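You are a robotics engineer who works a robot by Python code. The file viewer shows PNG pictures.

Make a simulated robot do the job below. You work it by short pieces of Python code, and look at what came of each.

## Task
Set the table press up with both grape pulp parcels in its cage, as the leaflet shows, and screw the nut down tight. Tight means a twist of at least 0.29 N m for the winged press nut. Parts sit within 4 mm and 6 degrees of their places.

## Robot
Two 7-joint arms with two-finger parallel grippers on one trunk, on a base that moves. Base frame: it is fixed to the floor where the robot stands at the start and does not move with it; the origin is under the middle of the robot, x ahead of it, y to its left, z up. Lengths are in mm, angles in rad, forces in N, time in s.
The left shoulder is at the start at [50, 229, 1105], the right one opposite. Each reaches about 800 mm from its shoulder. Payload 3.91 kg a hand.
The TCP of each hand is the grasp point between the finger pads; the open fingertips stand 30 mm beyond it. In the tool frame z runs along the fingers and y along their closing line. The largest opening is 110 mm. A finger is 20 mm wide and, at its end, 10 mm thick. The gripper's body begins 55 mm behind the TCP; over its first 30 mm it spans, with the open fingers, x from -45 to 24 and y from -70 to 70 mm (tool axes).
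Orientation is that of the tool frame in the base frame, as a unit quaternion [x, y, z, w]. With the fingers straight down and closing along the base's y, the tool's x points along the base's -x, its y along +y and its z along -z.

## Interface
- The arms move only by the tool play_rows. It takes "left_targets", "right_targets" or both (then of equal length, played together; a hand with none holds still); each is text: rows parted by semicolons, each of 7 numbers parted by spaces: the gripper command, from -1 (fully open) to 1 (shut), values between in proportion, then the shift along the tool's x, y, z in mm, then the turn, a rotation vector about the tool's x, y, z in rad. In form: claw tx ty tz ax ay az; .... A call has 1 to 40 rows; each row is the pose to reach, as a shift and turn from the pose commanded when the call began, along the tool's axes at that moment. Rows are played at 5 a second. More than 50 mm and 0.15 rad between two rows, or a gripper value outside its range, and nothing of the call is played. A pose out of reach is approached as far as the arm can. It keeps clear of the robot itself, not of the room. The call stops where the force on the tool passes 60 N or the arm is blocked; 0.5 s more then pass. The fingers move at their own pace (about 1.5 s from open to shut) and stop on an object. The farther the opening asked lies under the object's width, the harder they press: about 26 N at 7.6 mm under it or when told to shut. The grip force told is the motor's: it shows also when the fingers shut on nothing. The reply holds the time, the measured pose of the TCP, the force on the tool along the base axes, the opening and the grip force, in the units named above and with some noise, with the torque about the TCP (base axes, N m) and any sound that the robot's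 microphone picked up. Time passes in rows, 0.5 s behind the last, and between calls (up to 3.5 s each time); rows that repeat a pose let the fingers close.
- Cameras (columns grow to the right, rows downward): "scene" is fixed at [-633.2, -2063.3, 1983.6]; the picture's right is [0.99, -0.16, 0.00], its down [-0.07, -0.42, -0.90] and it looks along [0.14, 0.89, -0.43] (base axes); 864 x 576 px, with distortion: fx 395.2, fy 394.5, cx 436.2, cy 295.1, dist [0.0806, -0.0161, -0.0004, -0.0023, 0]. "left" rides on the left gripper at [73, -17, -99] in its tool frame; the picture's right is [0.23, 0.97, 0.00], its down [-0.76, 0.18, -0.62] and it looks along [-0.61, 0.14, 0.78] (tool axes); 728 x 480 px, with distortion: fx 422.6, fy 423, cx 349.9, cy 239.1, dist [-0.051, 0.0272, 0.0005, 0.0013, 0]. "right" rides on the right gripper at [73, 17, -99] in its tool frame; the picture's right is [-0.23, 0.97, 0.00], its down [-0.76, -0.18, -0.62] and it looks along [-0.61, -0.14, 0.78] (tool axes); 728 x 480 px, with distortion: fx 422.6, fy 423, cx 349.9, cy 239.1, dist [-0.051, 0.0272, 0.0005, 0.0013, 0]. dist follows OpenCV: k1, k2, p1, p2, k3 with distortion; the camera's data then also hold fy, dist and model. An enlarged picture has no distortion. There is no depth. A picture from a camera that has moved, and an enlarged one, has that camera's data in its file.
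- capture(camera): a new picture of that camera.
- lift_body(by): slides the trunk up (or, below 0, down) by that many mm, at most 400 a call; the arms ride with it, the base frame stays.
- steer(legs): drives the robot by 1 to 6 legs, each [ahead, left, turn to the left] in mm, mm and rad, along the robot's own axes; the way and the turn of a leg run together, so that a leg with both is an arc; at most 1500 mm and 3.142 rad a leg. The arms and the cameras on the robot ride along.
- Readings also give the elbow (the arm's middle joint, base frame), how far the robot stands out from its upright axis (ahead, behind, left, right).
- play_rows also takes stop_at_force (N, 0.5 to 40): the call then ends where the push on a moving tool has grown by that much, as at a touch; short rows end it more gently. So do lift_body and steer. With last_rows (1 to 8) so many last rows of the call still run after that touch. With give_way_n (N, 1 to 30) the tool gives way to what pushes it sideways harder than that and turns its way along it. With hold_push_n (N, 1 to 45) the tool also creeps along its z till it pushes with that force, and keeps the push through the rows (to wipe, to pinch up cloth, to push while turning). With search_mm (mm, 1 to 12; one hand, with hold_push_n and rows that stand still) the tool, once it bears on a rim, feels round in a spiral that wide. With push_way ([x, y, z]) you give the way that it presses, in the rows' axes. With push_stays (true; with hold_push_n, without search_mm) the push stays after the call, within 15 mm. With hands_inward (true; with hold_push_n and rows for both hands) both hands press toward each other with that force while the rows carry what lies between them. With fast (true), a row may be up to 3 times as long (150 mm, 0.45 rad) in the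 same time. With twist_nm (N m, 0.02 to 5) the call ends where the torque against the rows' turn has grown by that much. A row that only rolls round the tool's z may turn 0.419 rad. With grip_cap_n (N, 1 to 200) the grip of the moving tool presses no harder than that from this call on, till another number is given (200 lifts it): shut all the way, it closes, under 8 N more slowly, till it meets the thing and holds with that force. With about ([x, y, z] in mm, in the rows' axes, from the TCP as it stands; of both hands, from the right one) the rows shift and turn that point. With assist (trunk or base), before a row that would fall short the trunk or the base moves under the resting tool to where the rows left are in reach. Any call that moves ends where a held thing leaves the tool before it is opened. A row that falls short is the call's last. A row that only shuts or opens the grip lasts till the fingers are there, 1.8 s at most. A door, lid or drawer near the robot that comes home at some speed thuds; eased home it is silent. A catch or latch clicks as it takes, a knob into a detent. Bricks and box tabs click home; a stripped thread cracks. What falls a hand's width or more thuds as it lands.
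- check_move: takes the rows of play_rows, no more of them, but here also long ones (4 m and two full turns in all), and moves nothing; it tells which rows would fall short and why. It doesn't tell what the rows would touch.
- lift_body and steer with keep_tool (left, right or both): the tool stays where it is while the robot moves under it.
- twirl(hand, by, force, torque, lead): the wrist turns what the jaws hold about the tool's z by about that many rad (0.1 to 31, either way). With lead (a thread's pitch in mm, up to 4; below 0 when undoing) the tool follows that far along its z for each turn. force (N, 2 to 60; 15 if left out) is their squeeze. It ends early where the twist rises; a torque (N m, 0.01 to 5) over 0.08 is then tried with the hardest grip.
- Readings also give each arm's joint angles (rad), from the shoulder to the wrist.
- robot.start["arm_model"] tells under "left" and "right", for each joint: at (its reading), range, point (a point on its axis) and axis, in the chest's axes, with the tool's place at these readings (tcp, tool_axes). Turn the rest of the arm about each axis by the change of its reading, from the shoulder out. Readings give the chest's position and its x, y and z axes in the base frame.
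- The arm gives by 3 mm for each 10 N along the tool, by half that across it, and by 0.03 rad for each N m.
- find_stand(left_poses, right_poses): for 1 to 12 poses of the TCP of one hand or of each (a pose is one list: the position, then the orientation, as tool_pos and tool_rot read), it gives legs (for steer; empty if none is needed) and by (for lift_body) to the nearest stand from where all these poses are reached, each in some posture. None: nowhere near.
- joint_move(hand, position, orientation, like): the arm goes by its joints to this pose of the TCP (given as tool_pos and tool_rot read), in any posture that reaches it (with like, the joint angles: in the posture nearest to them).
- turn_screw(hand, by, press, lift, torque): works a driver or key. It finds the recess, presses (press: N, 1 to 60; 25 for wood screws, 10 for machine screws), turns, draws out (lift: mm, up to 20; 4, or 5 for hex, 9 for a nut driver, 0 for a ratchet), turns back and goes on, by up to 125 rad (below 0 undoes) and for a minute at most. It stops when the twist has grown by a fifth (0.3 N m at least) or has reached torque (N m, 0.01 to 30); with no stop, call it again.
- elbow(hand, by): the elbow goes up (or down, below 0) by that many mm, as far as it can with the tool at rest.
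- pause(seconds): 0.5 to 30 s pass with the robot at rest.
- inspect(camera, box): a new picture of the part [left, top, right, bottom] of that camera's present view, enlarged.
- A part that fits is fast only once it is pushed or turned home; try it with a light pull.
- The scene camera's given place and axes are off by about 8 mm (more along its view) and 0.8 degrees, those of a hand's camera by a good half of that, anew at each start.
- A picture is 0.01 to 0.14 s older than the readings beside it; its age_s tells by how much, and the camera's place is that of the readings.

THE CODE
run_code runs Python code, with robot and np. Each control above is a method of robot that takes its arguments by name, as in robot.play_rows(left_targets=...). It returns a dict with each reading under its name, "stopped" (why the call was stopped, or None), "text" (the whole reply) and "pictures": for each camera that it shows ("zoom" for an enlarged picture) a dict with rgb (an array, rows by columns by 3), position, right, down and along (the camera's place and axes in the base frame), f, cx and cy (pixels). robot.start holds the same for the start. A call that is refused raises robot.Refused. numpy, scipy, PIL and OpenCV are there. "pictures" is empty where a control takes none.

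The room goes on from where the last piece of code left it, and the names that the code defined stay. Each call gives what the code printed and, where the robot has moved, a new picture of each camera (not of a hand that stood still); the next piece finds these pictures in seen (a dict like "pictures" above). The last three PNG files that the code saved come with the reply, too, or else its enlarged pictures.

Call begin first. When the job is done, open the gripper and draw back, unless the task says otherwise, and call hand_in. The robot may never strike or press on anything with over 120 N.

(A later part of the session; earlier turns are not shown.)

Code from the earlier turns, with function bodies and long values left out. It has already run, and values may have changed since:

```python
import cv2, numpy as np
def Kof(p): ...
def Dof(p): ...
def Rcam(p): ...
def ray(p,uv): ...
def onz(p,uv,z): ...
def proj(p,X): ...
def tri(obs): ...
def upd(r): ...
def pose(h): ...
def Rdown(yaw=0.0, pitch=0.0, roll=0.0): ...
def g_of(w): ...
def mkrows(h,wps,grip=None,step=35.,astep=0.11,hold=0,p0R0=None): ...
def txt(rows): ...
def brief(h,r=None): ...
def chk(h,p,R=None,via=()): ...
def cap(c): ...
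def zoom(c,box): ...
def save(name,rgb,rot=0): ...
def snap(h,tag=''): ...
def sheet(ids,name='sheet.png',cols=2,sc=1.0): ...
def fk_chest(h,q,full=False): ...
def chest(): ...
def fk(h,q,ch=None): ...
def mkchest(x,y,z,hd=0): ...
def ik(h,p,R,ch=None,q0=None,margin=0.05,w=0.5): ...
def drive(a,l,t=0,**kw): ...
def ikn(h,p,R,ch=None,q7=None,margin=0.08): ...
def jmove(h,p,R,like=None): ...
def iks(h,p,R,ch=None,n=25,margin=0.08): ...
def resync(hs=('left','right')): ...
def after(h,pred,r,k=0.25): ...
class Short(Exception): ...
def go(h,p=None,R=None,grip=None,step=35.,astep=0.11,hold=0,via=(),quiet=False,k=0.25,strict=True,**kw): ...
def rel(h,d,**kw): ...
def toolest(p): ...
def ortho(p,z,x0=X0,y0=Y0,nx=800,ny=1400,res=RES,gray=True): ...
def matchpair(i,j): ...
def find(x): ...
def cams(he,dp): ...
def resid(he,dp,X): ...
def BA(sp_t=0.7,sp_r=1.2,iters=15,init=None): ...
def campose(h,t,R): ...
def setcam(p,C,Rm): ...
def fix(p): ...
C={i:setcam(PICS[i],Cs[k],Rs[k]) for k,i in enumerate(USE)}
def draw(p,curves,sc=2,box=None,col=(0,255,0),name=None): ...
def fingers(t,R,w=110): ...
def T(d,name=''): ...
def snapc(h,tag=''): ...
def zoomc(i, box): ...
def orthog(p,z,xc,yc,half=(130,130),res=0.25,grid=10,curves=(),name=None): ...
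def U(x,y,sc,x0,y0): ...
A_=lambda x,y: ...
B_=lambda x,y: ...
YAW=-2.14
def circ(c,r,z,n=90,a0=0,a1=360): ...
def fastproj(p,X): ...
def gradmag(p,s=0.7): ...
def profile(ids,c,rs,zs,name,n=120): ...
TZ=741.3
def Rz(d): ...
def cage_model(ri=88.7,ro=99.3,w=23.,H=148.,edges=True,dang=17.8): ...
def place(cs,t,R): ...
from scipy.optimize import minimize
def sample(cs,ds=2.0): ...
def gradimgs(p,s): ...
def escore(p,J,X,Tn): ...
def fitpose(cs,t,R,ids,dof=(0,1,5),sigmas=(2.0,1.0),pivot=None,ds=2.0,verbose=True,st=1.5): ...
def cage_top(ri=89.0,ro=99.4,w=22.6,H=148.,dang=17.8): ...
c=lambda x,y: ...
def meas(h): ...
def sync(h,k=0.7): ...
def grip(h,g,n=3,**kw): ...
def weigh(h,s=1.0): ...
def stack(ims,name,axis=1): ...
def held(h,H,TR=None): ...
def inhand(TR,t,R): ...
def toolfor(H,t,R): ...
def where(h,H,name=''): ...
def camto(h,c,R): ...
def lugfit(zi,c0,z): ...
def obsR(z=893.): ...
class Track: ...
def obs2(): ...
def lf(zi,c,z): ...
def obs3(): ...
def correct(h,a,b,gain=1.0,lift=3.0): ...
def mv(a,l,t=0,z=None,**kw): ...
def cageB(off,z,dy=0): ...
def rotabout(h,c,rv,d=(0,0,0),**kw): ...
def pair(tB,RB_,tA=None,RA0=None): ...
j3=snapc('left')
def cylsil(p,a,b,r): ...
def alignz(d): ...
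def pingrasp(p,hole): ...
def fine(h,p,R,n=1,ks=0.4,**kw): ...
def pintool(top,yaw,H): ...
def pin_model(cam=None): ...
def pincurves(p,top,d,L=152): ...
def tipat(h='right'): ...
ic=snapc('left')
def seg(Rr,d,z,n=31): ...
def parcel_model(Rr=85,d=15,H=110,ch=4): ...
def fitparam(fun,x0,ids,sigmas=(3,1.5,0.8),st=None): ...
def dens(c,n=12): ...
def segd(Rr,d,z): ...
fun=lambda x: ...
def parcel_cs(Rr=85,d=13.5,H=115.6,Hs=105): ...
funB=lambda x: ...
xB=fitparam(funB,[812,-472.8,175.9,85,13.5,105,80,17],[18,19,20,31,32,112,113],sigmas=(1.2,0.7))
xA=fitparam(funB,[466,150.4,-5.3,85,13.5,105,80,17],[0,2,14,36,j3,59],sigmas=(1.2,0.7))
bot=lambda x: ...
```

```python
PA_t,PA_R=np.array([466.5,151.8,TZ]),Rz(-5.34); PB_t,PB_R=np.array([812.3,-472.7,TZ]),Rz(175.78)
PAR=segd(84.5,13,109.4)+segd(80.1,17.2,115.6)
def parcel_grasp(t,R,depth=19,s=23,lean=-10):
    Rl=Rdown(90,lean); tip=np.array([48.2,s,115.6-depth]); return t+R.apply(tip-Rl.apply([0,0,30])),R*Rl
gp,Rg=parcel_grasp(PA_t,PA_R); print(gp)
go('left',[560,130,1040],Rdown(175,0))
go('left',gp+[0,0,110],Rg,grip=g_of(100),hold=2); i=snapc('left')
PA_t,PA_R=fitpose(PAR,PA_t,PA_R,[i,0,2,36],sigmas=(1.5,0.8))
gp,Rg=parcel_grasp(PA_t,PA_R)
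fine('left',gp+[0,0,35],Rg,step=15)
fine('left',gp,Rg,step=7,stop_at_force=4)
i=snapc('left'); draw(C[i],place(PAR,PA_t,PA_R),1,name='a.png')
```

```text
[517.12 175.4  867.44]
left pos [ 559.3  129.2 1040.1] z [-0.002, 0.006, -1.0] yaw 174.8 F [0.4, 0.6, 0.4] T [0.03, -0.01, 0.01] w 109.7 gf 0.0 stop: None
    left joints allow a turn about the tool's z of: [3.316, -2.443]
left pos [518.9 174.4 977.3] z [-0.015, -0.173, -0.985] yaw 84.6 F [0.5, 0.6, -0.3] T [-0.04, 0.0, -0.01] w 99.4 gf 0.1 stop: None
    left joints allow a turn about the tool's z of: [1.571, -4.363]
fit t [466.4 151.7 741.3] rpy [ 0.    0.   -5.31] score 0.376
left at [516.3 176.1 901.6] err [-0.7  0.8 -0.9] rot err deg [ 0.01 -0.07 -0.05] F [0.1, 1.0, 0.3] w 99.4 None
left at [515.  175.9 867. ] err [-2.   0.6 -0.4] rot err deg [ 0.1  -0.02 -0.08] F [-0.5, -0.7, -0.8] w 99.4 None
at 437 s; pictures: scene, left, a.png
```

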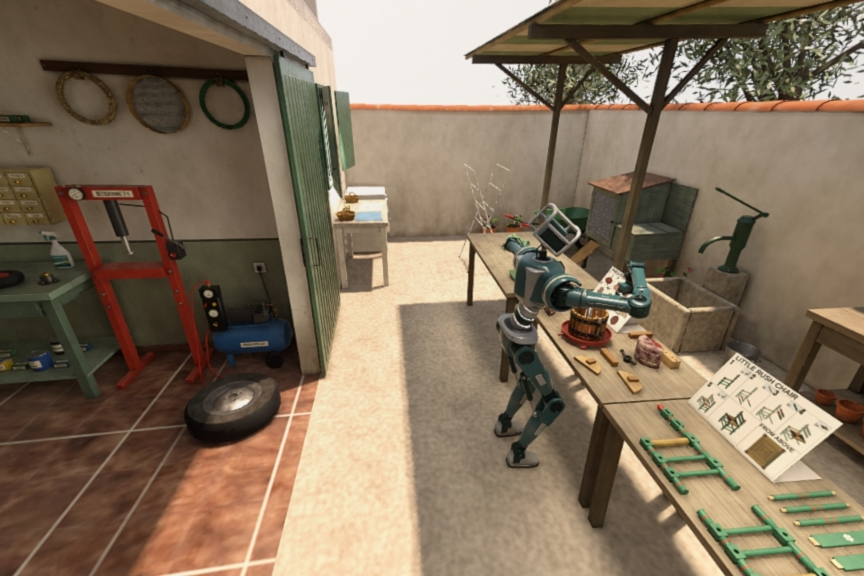

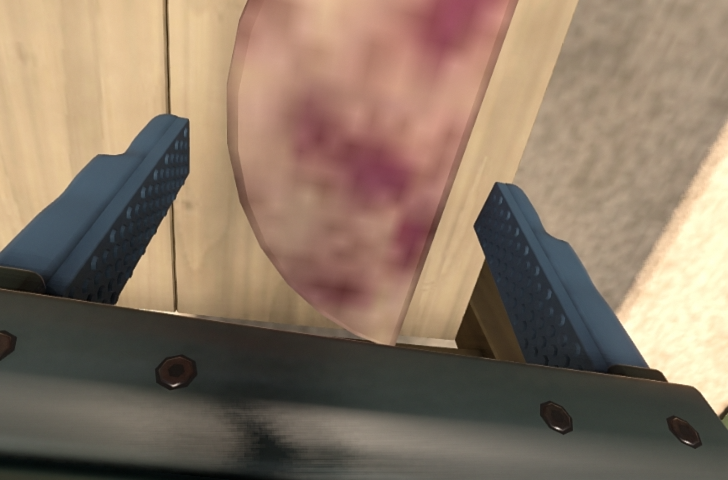

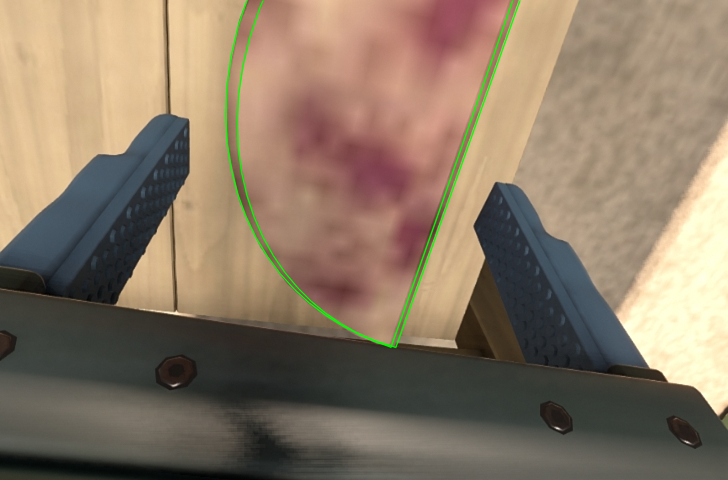

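```python
rel('left',[1.7,-0.4,0],hold=2,quiet=True,k=0); sync('left',0.4)
grip('left',g_of(77)); grip('left',1.0,n=4)
ia=snapc('left'); t1,R1=fitpose(PAR,PA_t,PA_R,[ia],sigmas=(3,1.5)); HA=inhand(C[ia]['T'],t1,R1)
rel('left',[0,0,9],step=3,hold=2); weigh('left',1.5)
ib=snapc('left'); t0,R0=held('left',HA,C[ib]['T'])
stack([draw(C[ia],place(PAR,t1,R1),1),draw(C[ib],place(PAR,t0,R0),1)],'a.png')
```

```text
left pos [516.6 174.5 867.5] z [-0.015, -0.173, -0.985] yaw 84.6 F [0.1, 0.0, 0.0] T [0.01, 0.02, 0.0] w 76.5 gf 0.0 stop: None
    left joints allow a turn about the tool's z of: [1.571, -4.363]
left pos [517.5 175.  868.3] z [-0.014, -0.171, -0.985] yaw 84.6 F [0.4, 0.1, -0.2] T [0.2, 0.02, 0.06] w 70.8 gf 25.9 stop: None
    left joints allow a turn about the tool's z of: [1.571, -4.363]
fit t [467.3 152.  741.3] rpy [ 0.    0.   -5.41] score 0.302
left pos [517.6 175.7 872.1] z [-0.015, -0.164, -0.986] yaw 84.6 F [-0.5, -0.7, -9.8] T [0.24, -0.07, 0.01] w 70.8 gf 26.1 stop: None
    left joints allow a turn about the tool's z of: [1.571, -4.363]
left mean F [0.18, -0.11, -9.85] T [0.27, -0.11, 0.02]
at 443 s; pictures: scene, left, a.png
```

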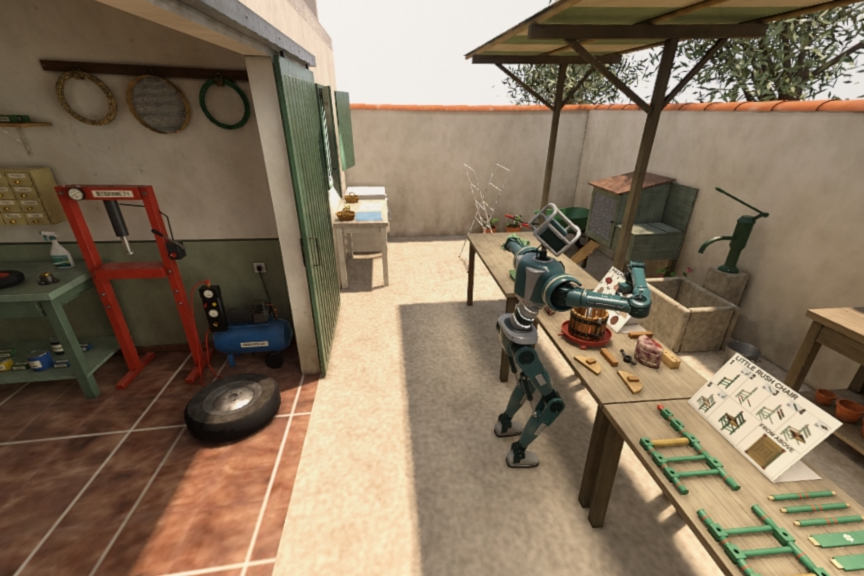

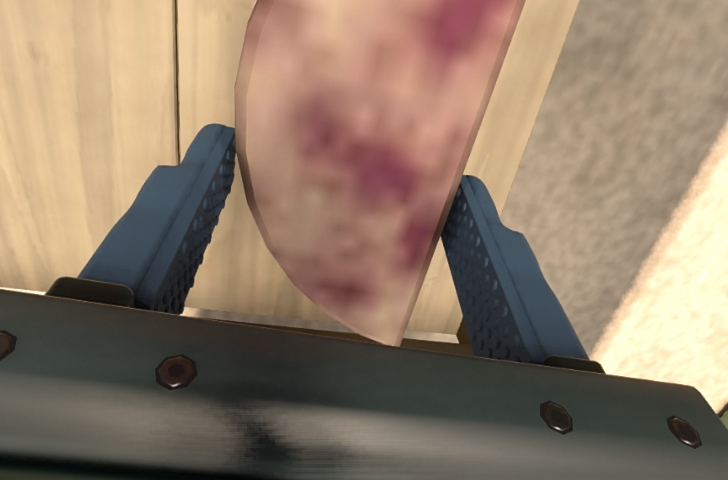

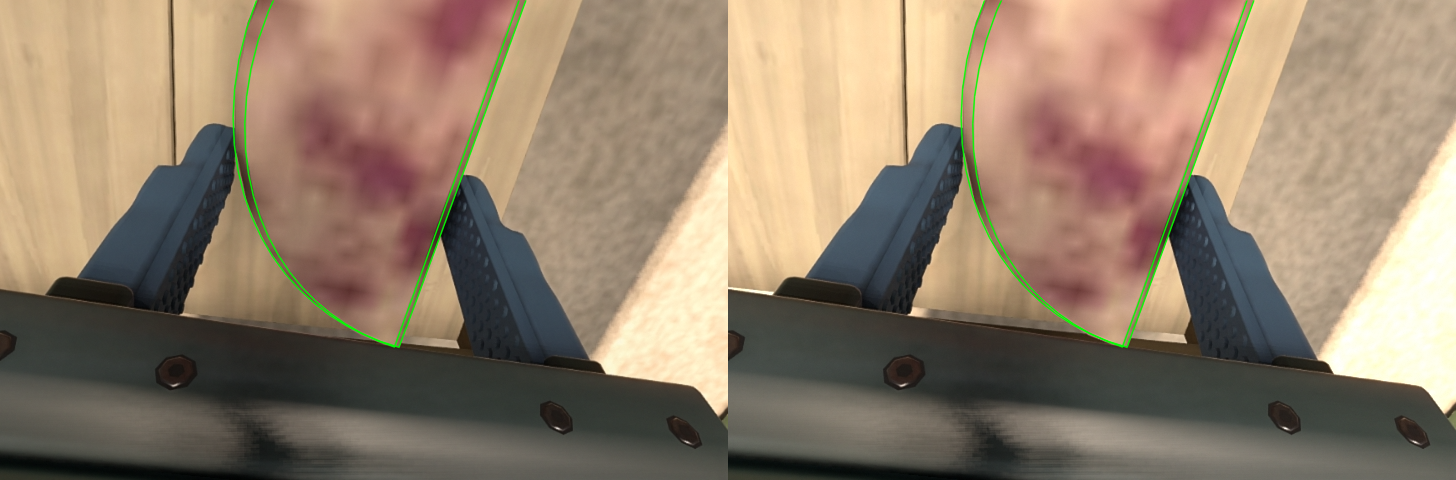

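```python
def flow(i,j,box):
    a=cv2.cvtColor(np.ascontiguousarray(C[i]['rgb']).astype(np.uint8),cv2.COLOR_RGB2GRAY).astype(np.float32); b=cv2.cvtColor(np.ascontiguousarray(C[j]['rgb']).astype(np.uint8),cv2.COLOR_RGB2GRAY).astype(np.float32)
    x0,y0,x1,y1=box; w=np.array([[1,0,x0],[0,1,y0]],np.float32)
    cc,w=cv2.findTransformECC(a[y0:y1,x0:x1],b,w,cv2.MOTION_AFFINE,(3,100,1e-5),None,3)
    c=np.array([(x1-x0)/2,(y1-y0)/2,1]); print('shift',np.round(w@c-c[:2]-[x0,y0],2),'scale',np.round([w[0,0],w[1,1]],4).tolist(),'cc %.3f'%cc)
rel('left',[0,0,7],step=3,hold=2,k=0); weigh('left',1)
i1=snapc('left'); weigh('left',5); i2=snapc('left')
BXP=(270,20,420,240); flow(ia,ib,BXP); flow(ia,i1,BXP); flow(ia,i2,BXP)
```

```text
left pos [519.  175.5 884. ] z [-0.015, -0.173, -0.985] yaw 84.6 F [-0.1, -0.1, -9.6] T [0.26, -0.08, -0.01] w 70.8 gf 25.5 stop: None
    left joints allow a turn about the tool's z of: [1.571, -4.363]
left mean F [-0.09, 0.16, -9.61] T [0.27, -0.08, -0.04]
left mean F [0.05, 0.13, -9.75] T [0.26, -0.08, -0.02]
shift [-0.07  0.1 ] scale [1.000100016593933, 0.9983000159263611] cc 0.999
shift [-0.06 -0.06] scale [1.0011999607086182, 0.9986000061035156] cc 1.000
shift [-0.02 -0.1 ] scale [1.0013999938964844, 0.9987000226974487] cc 1.000
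at 451 s; pictures: scene, left
```

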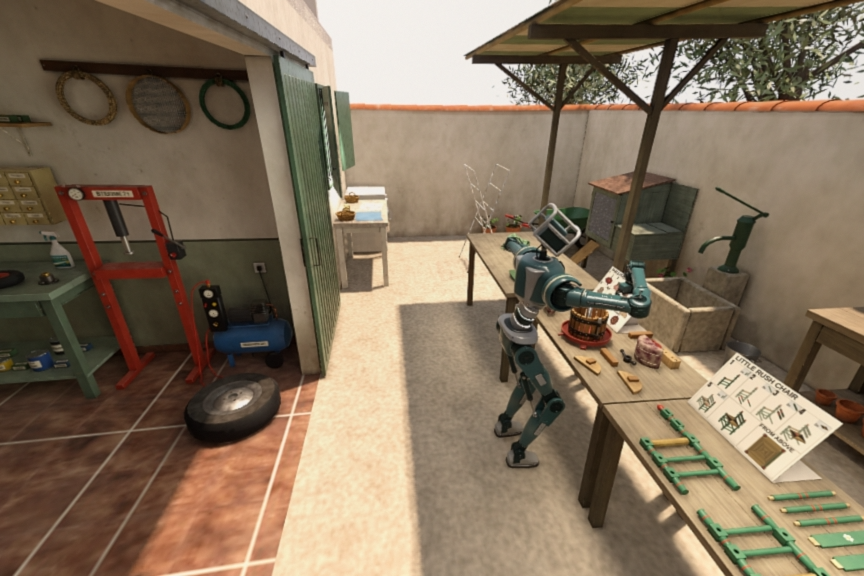

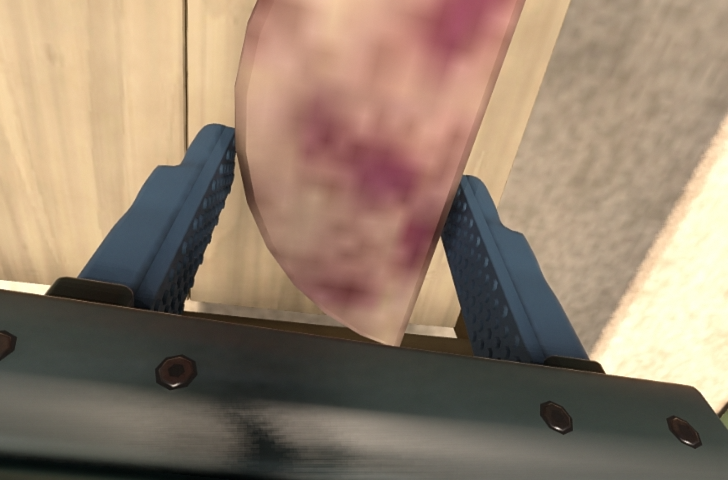

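```python
Rp=Rz(YAW)
go('left',*toolfor(HA,[600,120,775],Rp),step=10,quiet=True)
go('left',*toolfor(HA,[600,60,950],Rp),step=12,quiet=True); i1=snapc('left'); flow(ia,i1,BXP)
go('right',[520,-400,1060],Rdown(-20,0),quiet=True)
go('left',*toolfor(HA,[600,-202,950],Rp),step=12)
fine('left',*toolfor(HA,[583,-202,940],Rp),step=5,stop_at_force=4)
go('right',[450,-300,1030],Rdown(28,12),hold=3,strict=False)
ib=snapc('left'); ic=snapc('right'); flow(ia,ib,BXP)
t0,R0=held('left',HA,C[ib]['T']); print(t0,R0.as_euler('xyz',degrees=True))
PARF=PAR+segd(84.5,13,6)+[np.array([[13,s*83.5,6],[13,s*83.5,109.4]]) for s in(-1,1)]
draw(C[ic],place(PARF,t0,R0),2,name='a.png')
```

```text
shift [0.34 0.58] scale [0.9948999881744385, 0.9883999824523926] cc 0.991
left pos [ 647.  -175.  1079.6] z [-0.003, -0.172, -0.985] yaw 88.2 F [0.5, 0.0, -9.8] T [0.31, -0.09, -0.01] w 70.5 gf 26.1 stop: None
    left joints allow a turn about the tool's z of: [2.443, -3.491]
left at [ 633.  -174.5 1065.6] err [ 1.   1.3 -1.3] rot err deg [-0.02 -0.03  0.25] F [-0.9, 0.2, -9.2] w 70.5 None
right pos [ 448.8 -300.3 1030.4] z [0.181, 0.103, -0.978] yaw 28.3 F [0.5, 0.1, -0.6] T [-0.02, -0.02, 0.0] w 109.3 gf 0.0 stop: None
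    right joints allow a turn about the tool's z of: [0.175, -1.396]
shift [0.41 0.75] scale [0.984499990940094, 0.9721999764442444] cc 0.981
[ 584.13 -201.02  938.87] [-0.02 -0.03 -1.97]
at 469 s; pictures: scene, right, left, a.png
```

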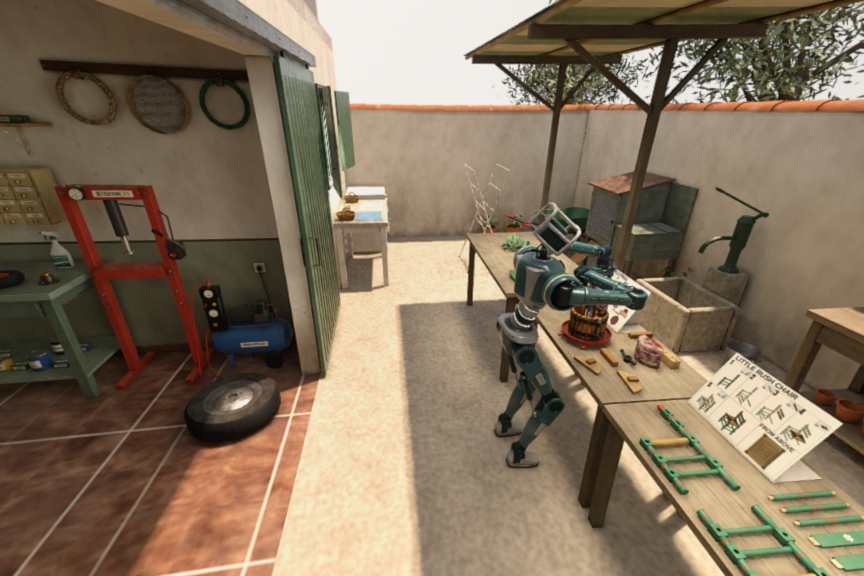

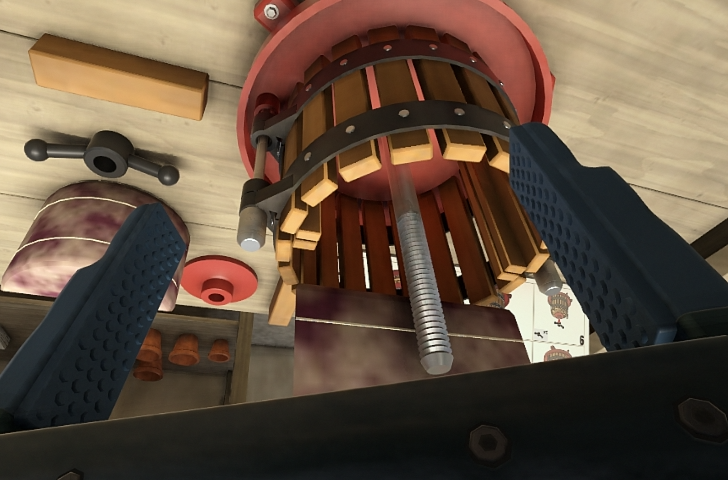

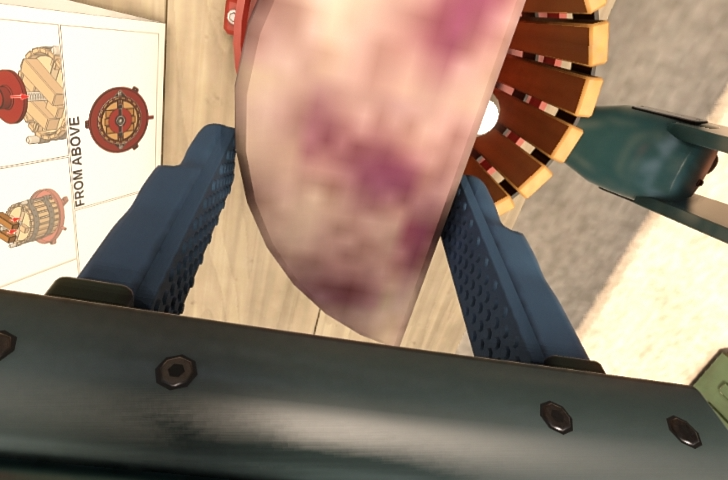

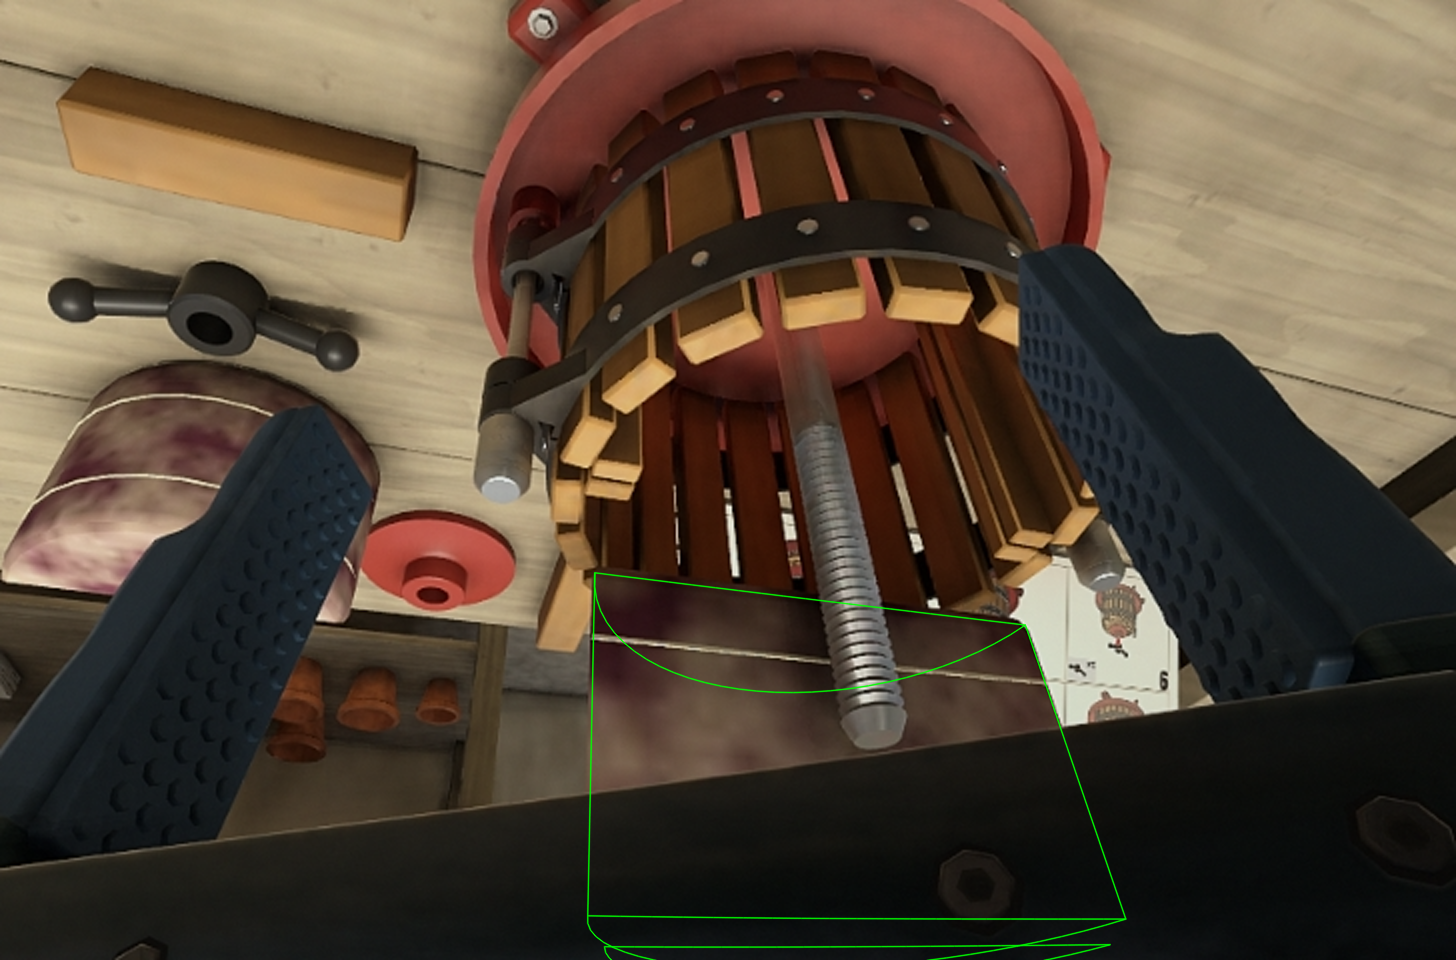

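```python
fine('left',*toolfor(HA,[580.6,-202,926],Rp),step=4,stop_at_force=4); where('left',HA)
r=fine('left',*toolfor(HA,[580.6,-202,890],Rp),step=3,stop_at_force=4); where('left',HA)
if not r['stopped']:
    r=fine('left',*toolfor(HA,[580.6,-202,845],Rp),step=4,stop_at_force=4); where('left',HA)
ib=snapc('left'); ic=snapc('right')
t0,R0=held('left',HA,C[ib]['T']); draw(C[ic],place(PARF,t0,R0),2,(200,100,620,420),name='a.png')
```

```text
left at [ 631.4 -175.6 1051.5] err [ 1.8  0.2 -1.4] rot err deg [-0.02  0.02 -0.25] F [-0.1, 0.1, -10.2] w 70.5 None
 part at [ 582.3 -201.6  924.6] rpy [-0.02  0.02 -2.39]
left at [ 628.9 -175.7 1017.4] err [-0.7  0.1  0.5] rot err deg [-0.02  0.02 -0.21] F [-0.2, 0.2, -10.3] w 70.5 None
 part at [ 579.8 -201.7  890.6] rpy [-0.02  0.02 -2.35]
left at [ 631.5 -176.   972.2] err [ 1.9 -0.2  0.3] rot err deg [-0.02  0.02 -0.29] F [-0.4, 0.5, -10.3] w 70.5 None
 part at [ 582.3 -202.   845.4] rpy [-0.02  0.02 -2.43]
at 476 s; pictures: scene, left, a.png
```

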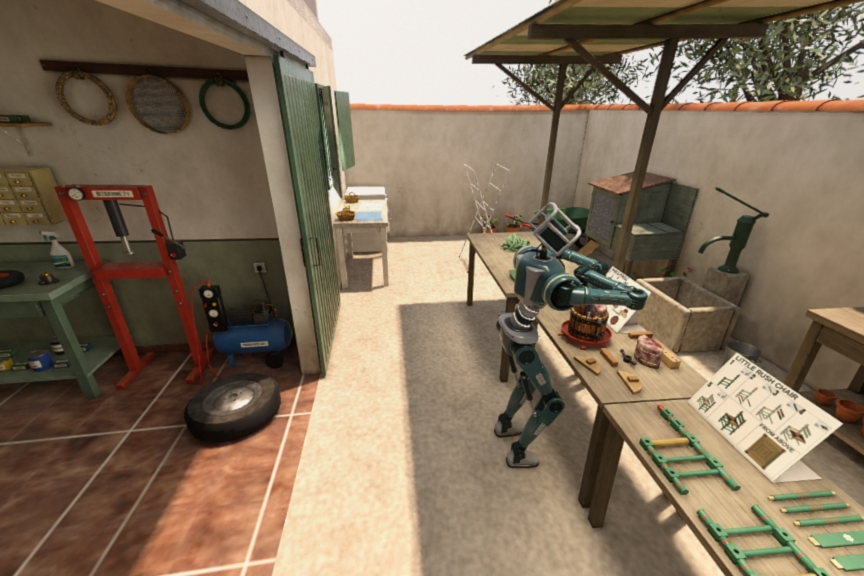

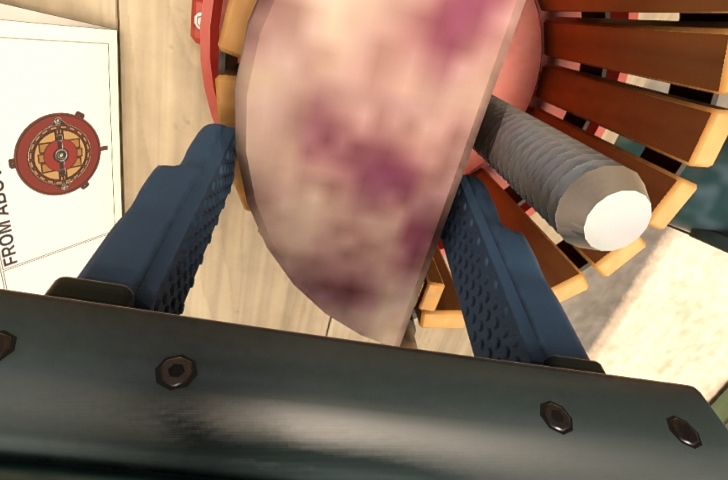

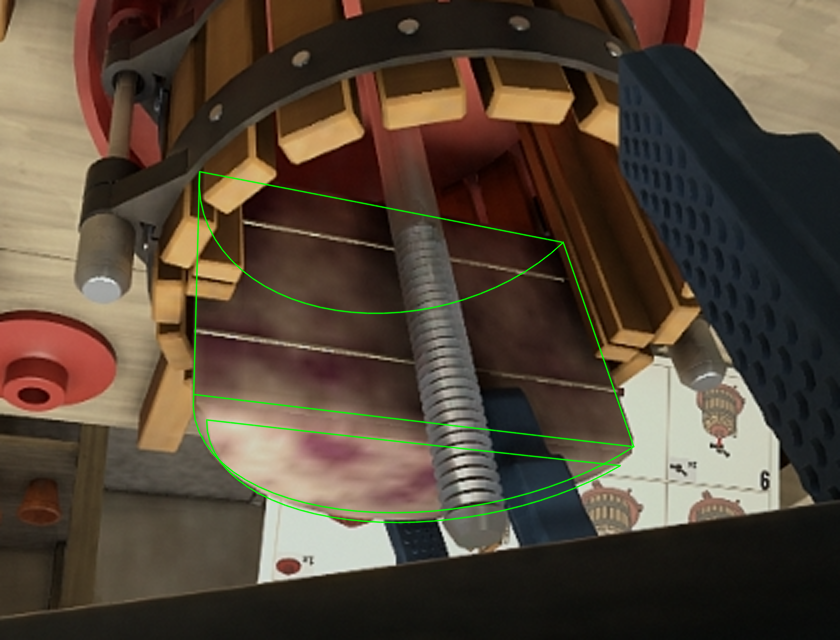

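```python
r=go('left',*toolfor(HA,[580.2,-202,823.5],Rp),step=1.5,stop_at_force=3); where('left',HA)
if r['stopped']: rel('left',[0,0,1.0],hold=2,quiet=True,k=0)
weigh('left'); where('left',HA)
```

```text
left pos [ 629.7 -176.7  950.8] z [-0.004, -0.17, -0.985] yaw 88.1 F [-0.2, -0.3, -10.4] T [0.32, -0.06, 0.01] w 70.5 gf 26.0 stop: None
    left joints allow a turn about the tool's z of: [2.443, -3.316]
 part at [ 580.7 -202.5  824. ] rpy [ 0.06  0.04 -1.89]
left mean F [-0.11, 0.23, -9.66] T [0.29, -0.04, 0.0]
 part at [ 581.1 -202.5  823.7] rpy [-0.03  0.03 -1.89]
at 480 s; pictures: scene, left
```

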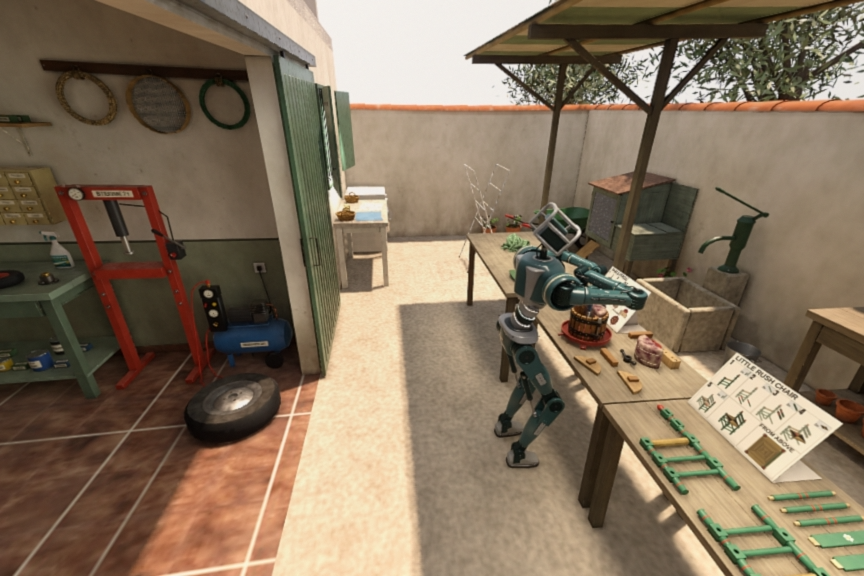

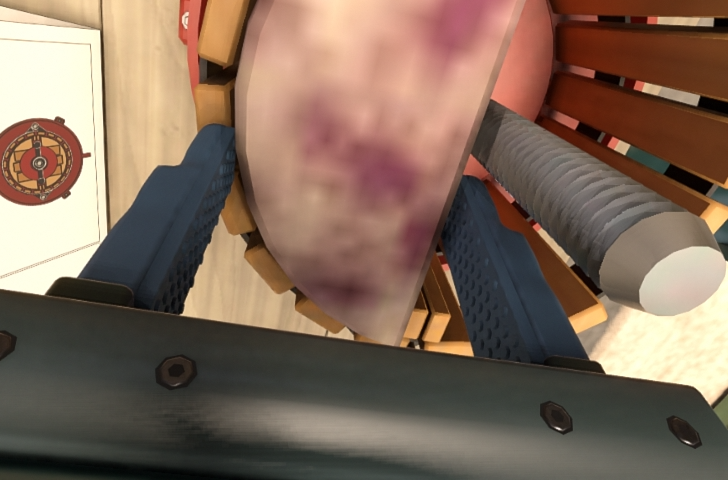

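```python
r=grip('left',g_of(81),n=5); print(r['text'][-400:])
rel('left',[0,6,40],step=8,stop_at_force=5)
go('left',[630,-150,1085],None,step=25,hold=2); ib=snapc('left'); ic=snapc('right')
t1,R1=fitpose(PAR,np.array([580.5,-202,776.]),Rp,[ib,ic],dof=(0,1,2,5),sigmas=(2,1))
stack([draw(C[ib],place(PAR,t1,R1),2,(200,0,560,300)),draw(C[ic],place(PAR,t1,R1),2,(220,100,600,400))],'a.png')
```

```text
left pos [ 629.4 -174.7  952. ] z [-0.004, -0.173, -0.985] yaw 88.1 F [0.0, -0.1, 0.0] T [-0.01, 0.02, -0.02] w 80.4 gf 0.0 stop: None
    left joints allow a turn about the tool's z of: [2.443, -3.316]
angles: [1.55, 0.367, -1.438, 2.419, -1.702, 1.658, -1.6]
right_elbow: [535.1, -591.0, 1186.2]
left joints allow a turn about the tool's z of: [2.443, -3.316]
trunk travel left (down, up): [-409.0, 94.0]
robot x, y, heading: [187.5, -273.9, -0.005]
stands out: [497.0, 295.0, 457.0, 386.0]
chest position: [189.4, -270.1, 1189.3]
chest axes: [[1.0, -0.0028, 0.0], [0.0028, 1.0, 0.0], [0.0, 0.0, 1.0]]
left pos [ 627.9 -170.1  991.2] z [-0.004, -0.17, -0.985] yaw 88.1 F [-0.2, -0.4, 0.2] T [-0.01, -0.02, -0.01] w 80.4 gf 0.1 stop: None
    left joints allow a turn about the tool's z of: [2.443, -3.316]
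left pos [ 631.1 -149.9 1085.5] z [-0.004, -0.173, -0.985] yaw 88.1 F [0.4, -0.3, -0.4] T [0.0, 0.0, 0.01] w 80.4 gf 0.0 stop: None
    left joints allow a turn about the tool's z of: [2.443, -3.491]
fit t [ 581.7 -201.9  776.7] rpy [ 0.    0.   -1.46] score 0.425
at 486 s; pictures: scene, left, a.png
```

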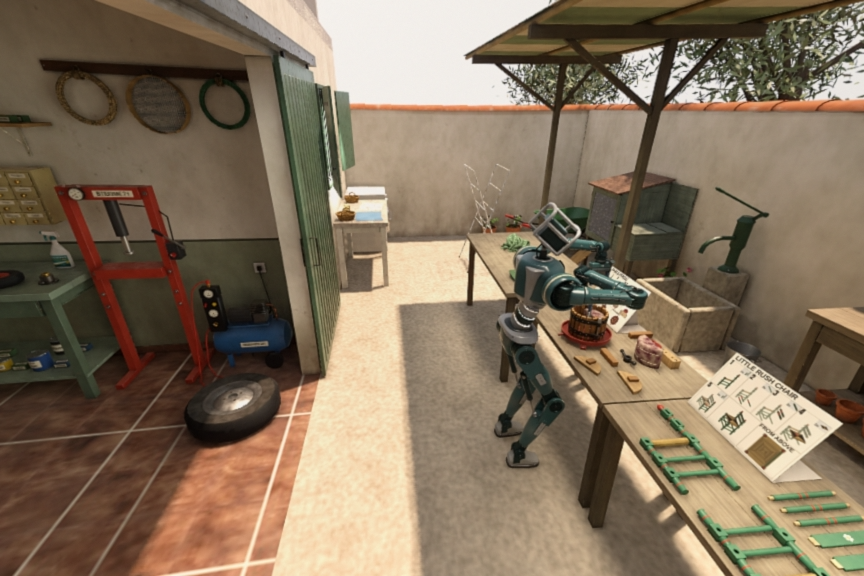

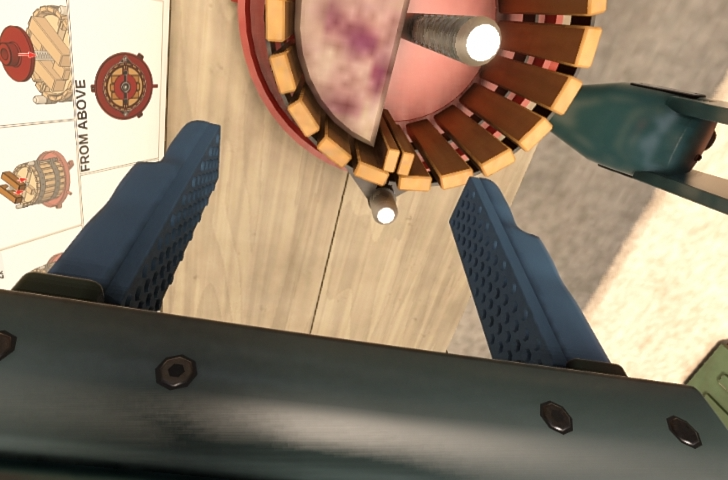

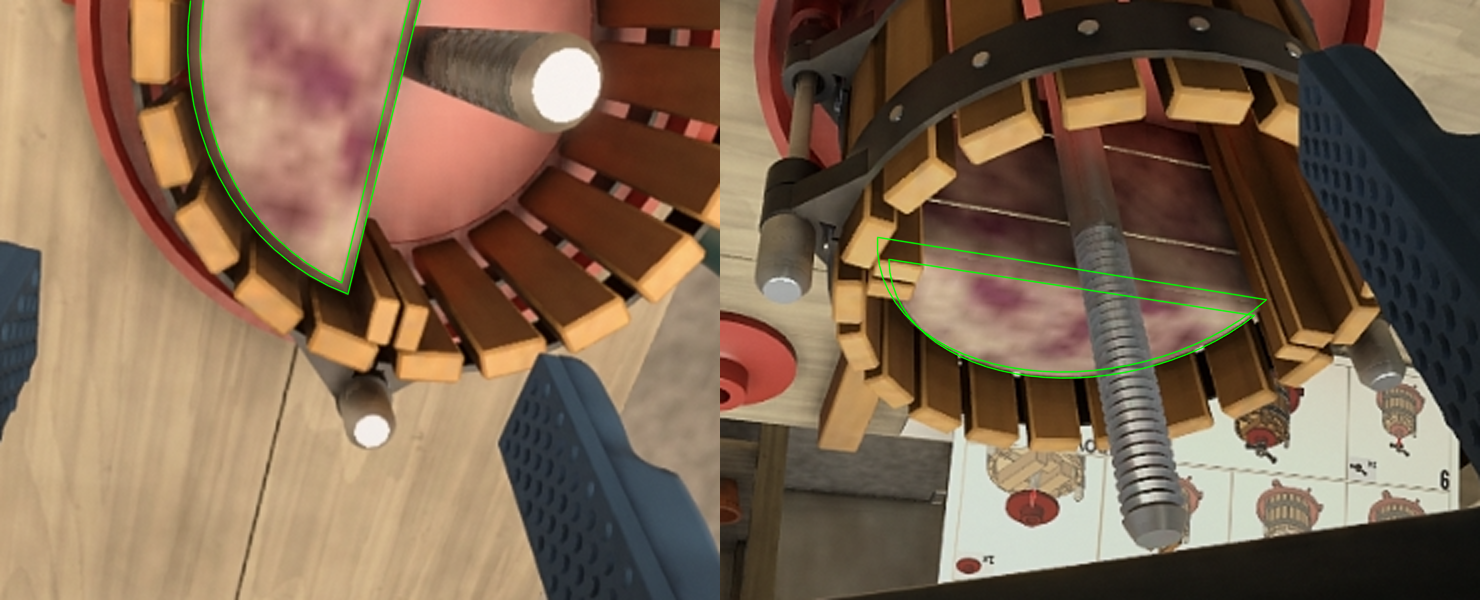

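```python
go('left',[660,-60,1100],Rdown(150,0),grip=-1,quiet=True)
go('left',[720,-110,1070],Rdown(215,8),hold=2)
gp,Rg=parcel_grasp(PB_t,PB_R); print(gp)
go('right',[560,-450,1040],Rdown(-40,0),quiet=True)
go('right',gp+[0,0,110],Rg,grip=g_of(98),hold=2); i=snapc('right')
PB_t,PB_R=fitpose(PAR,PB_t,PB_R,[i,112,32,31],sigmas=(1.5,0.8))
gp,Rg=parcel_grasp(PB_t,PB_R)
fine('right',gp+[0,0,35],Rg,step=15)
fine('right',gp,Rg,step=7,stop_at_force=4)
i=snapc('right'); draw(C[i],place(PAR,PB_t,PB_R),1,name='a.png')
```

```text
left pos [ 720.2 -110.2 1068.7] z [-0.117, -0.085, -0.989] yaw -144.9 F [0.2, -0.5, -0.6] T [-0.01, -0.01, 0.01] w 109.7 gf 0.0 stop: None
    left joints allow a turn about the tool's z of: [4.363, -1.571]
[ 762.15 -497.29  867.44]
right pos [ 761.1 -499.2  976.9] z [0.012, 0.174, -0.985] yaw -94.1 F [0.3, 0.4, 0.6] T [0.01, -0.01, 0.03] w 98.3 gf 0.0 stop: None
    right joints allow a turn about the tool's z of: [3.84, -1.92]
fit t [ 812.  -472.8  741.3] rpy [  0.     0.   175.76] score 0.388
right at [ 762.3 -497.7  903.1] err [ 0.5 -0.3  0.7] rot err deg [0.08 0.01 0.25] F [-0.1, -0.3, 0.8] w 98.3 None
right at [ 762.3 -497.6  867.3] err [ 0.5 -0.2 -0.2] rot err deg [0.1  0.05 0.22] F [0.9, 0.0, 0.4] w 98.3 None
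at 500 s; pictures: scene, right, left, a.png
```

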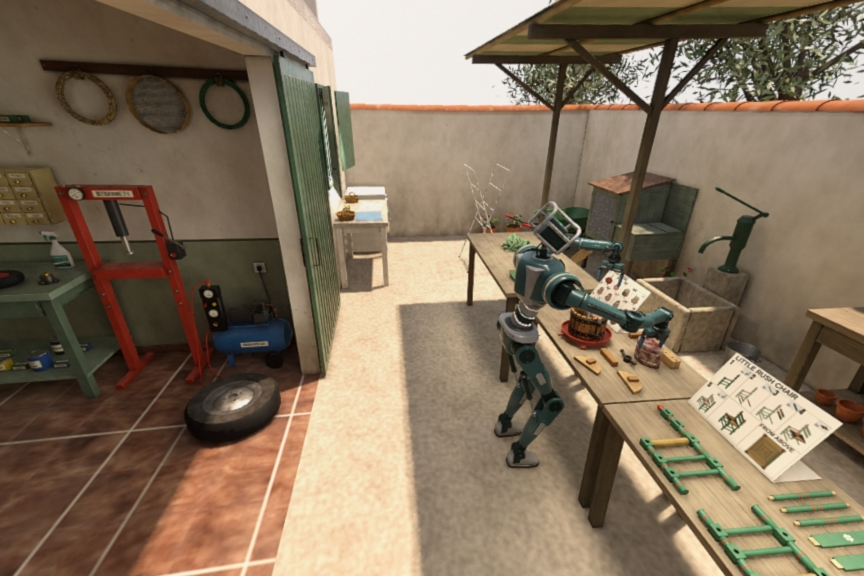

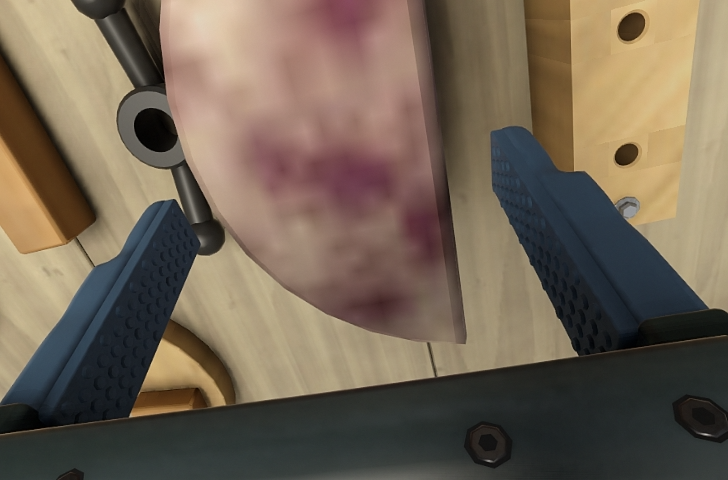

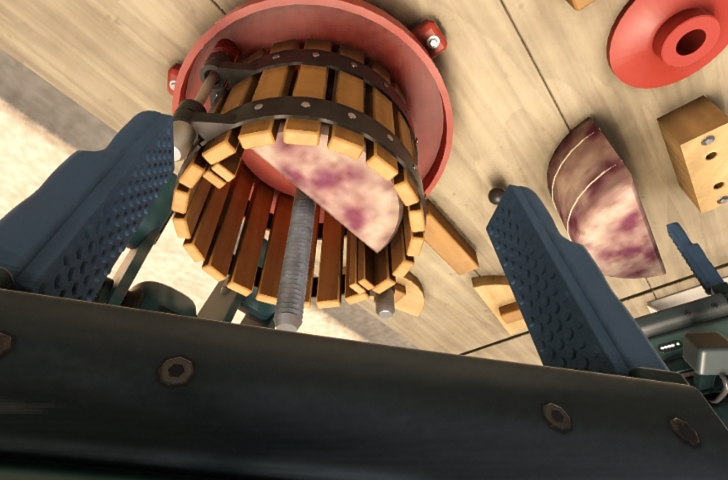

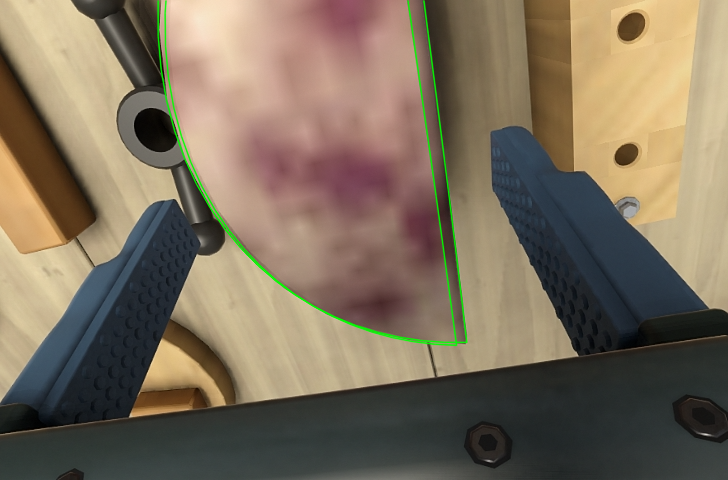

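```python
grip('right',g_of(77)); grip('right',1.0,n=4)
ia=snapc('right'); t1,R1=fitpose(PAR,PB_t,PB_R,[ia],sigmas=(3,1.5)); HB=inhand(C[ia]['T'],t1,R1)
rel('right',[0,0,16],step=3,hold=2); weigh('right',3)
ib=snapc('right'); BXP=(250,20,420,240); flow(ia,ib,BXP)
```

```text
right pos [ 763.6 -497.9  868.7] z [0.009, 0.166, -0.986] yaw -94.1 F [0.4, -0.3, 0.5] T [-0.03, 0.0, 0.01] w 77.2 gf 0.1 stop: None
    right joints allow a turn about the tool's z of: [4.014, -1.92]
right pos [ 763.8 -497.9  868.7] z [0.009, 0.166, -0.986] yaw -94.1 F [-0.8, -0.1, -0.2] T [0.01, -0.01, -0.01] w 70.7 gf 25.9 stop: None
    right joints allow a turn about the tool's z of: [4.014, -1.92]
fit t [ 812.8 -473.5  741.3] rpy [  0.     0.   175.91] score 0.404
right pos [ 762.6 -496.3  884.9] z [0.006, 0.172, -0.985] yaw -94.2 F [0.0, -0.3, -8.5] T [-0.25, 0.03, 0.0] w 70.7 gf 25.7 stop: None
    right joints allow a turn about the tool's z of: [4.014, -1.92]
right mean F [0.02, 0.02, -9.66] T [-0.28, 0.07, 0.03]
shift [-0.08 -0.22] scale [1.000599980354309, 1.0032000541687012] cc 1.000
at 508 s; pictures: scene, right
```

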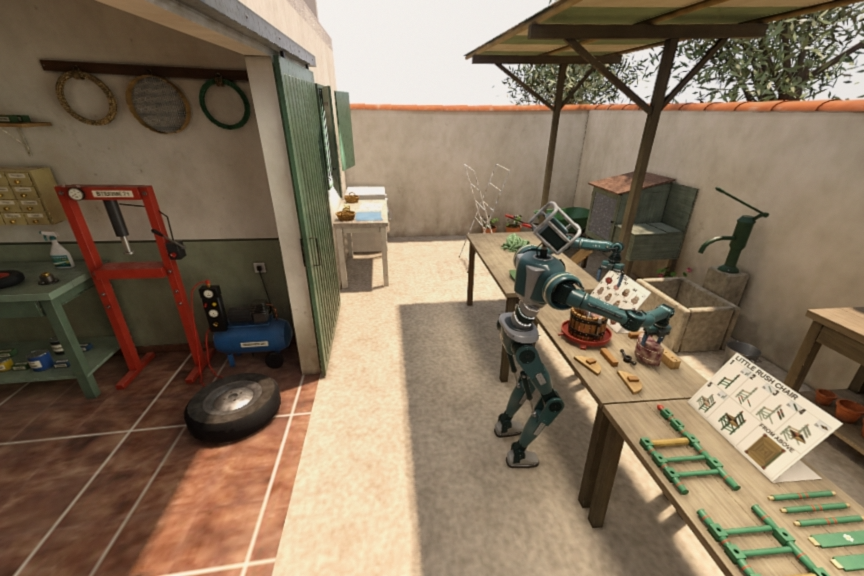

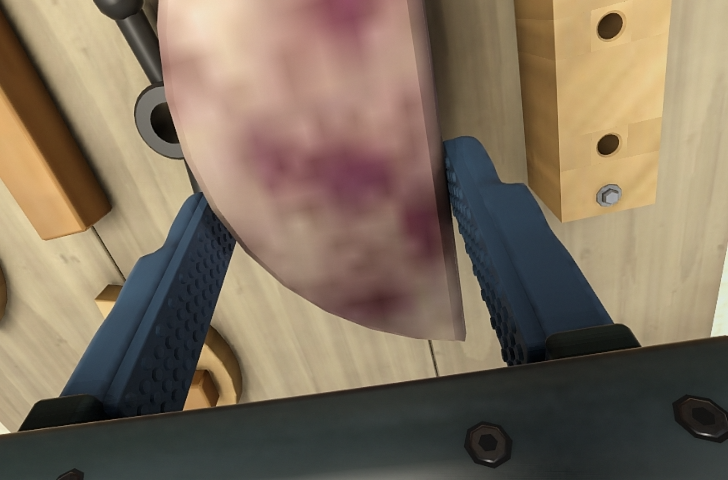

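```python
Rp2=Rz(180+YAW)
go('right',*toolfor(HB,[812,-473,850],PB_R),step=10,quiet=True)
go('right',*toolfor(HB,[560,-460,952],Rp2),step=12,quiet=True)
go('right',*toolfor(HB,[560,-202,952],Rp2),step=12)
fine('right',*toolfor(HB,[577.5,-202,938],Rp2),step=5,stop_at_force=4)
go('left',[735,-130,1060],Rdown(205,18),hold=2)
ib=snapc('right'); ic=snapc('left'); flow(ia,ib,BXP)
t0,R0=held('right',HB,C[ib]['T']); print(t0,R0.as_euler('xyz',degrees=True))
draw(C[ic],place(PARF,t0,R0),2,name='a.png')
```

```text
right pos [ 512.5 -225.7 1077.2] z [0.002, 0.162, -0.987] yaw -92.3 F [-1.4, -0.5, -10.0] T [-0.27, 0.04, 0.02] w 70.7 gf 25.6 stop: None
    right joints allow a turn about the tool's z of: [2.793, -3.142]
right at [ 529.5 -227.9 1064.8] err [0.7 0.3 0. ] rot err deg [ 0.21  0.08 -0.18] F [0.2, -0.2, -9.9] w 70.7 None
left pos [ 735.  -130.1 1058.6] z [-0.28, -0.134, -0.951] yaw -155.4 F [-0.6, -0.3, -0.3] T [0.0, -0.01, -0.03] w 109.7 gf 0.1 stop: None
    left joints allow a turn about the tool's z of: [4.014, -1.92]
shift [ 1.42 -0.46] scale [0.9731000065803528, 0.9908000230789185] cc 0.988
[ 577.76 -201.28  938.25] [ -0.2   -0.08 177.69]
at 523 s; pictures: scene, right, left, a.png
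```

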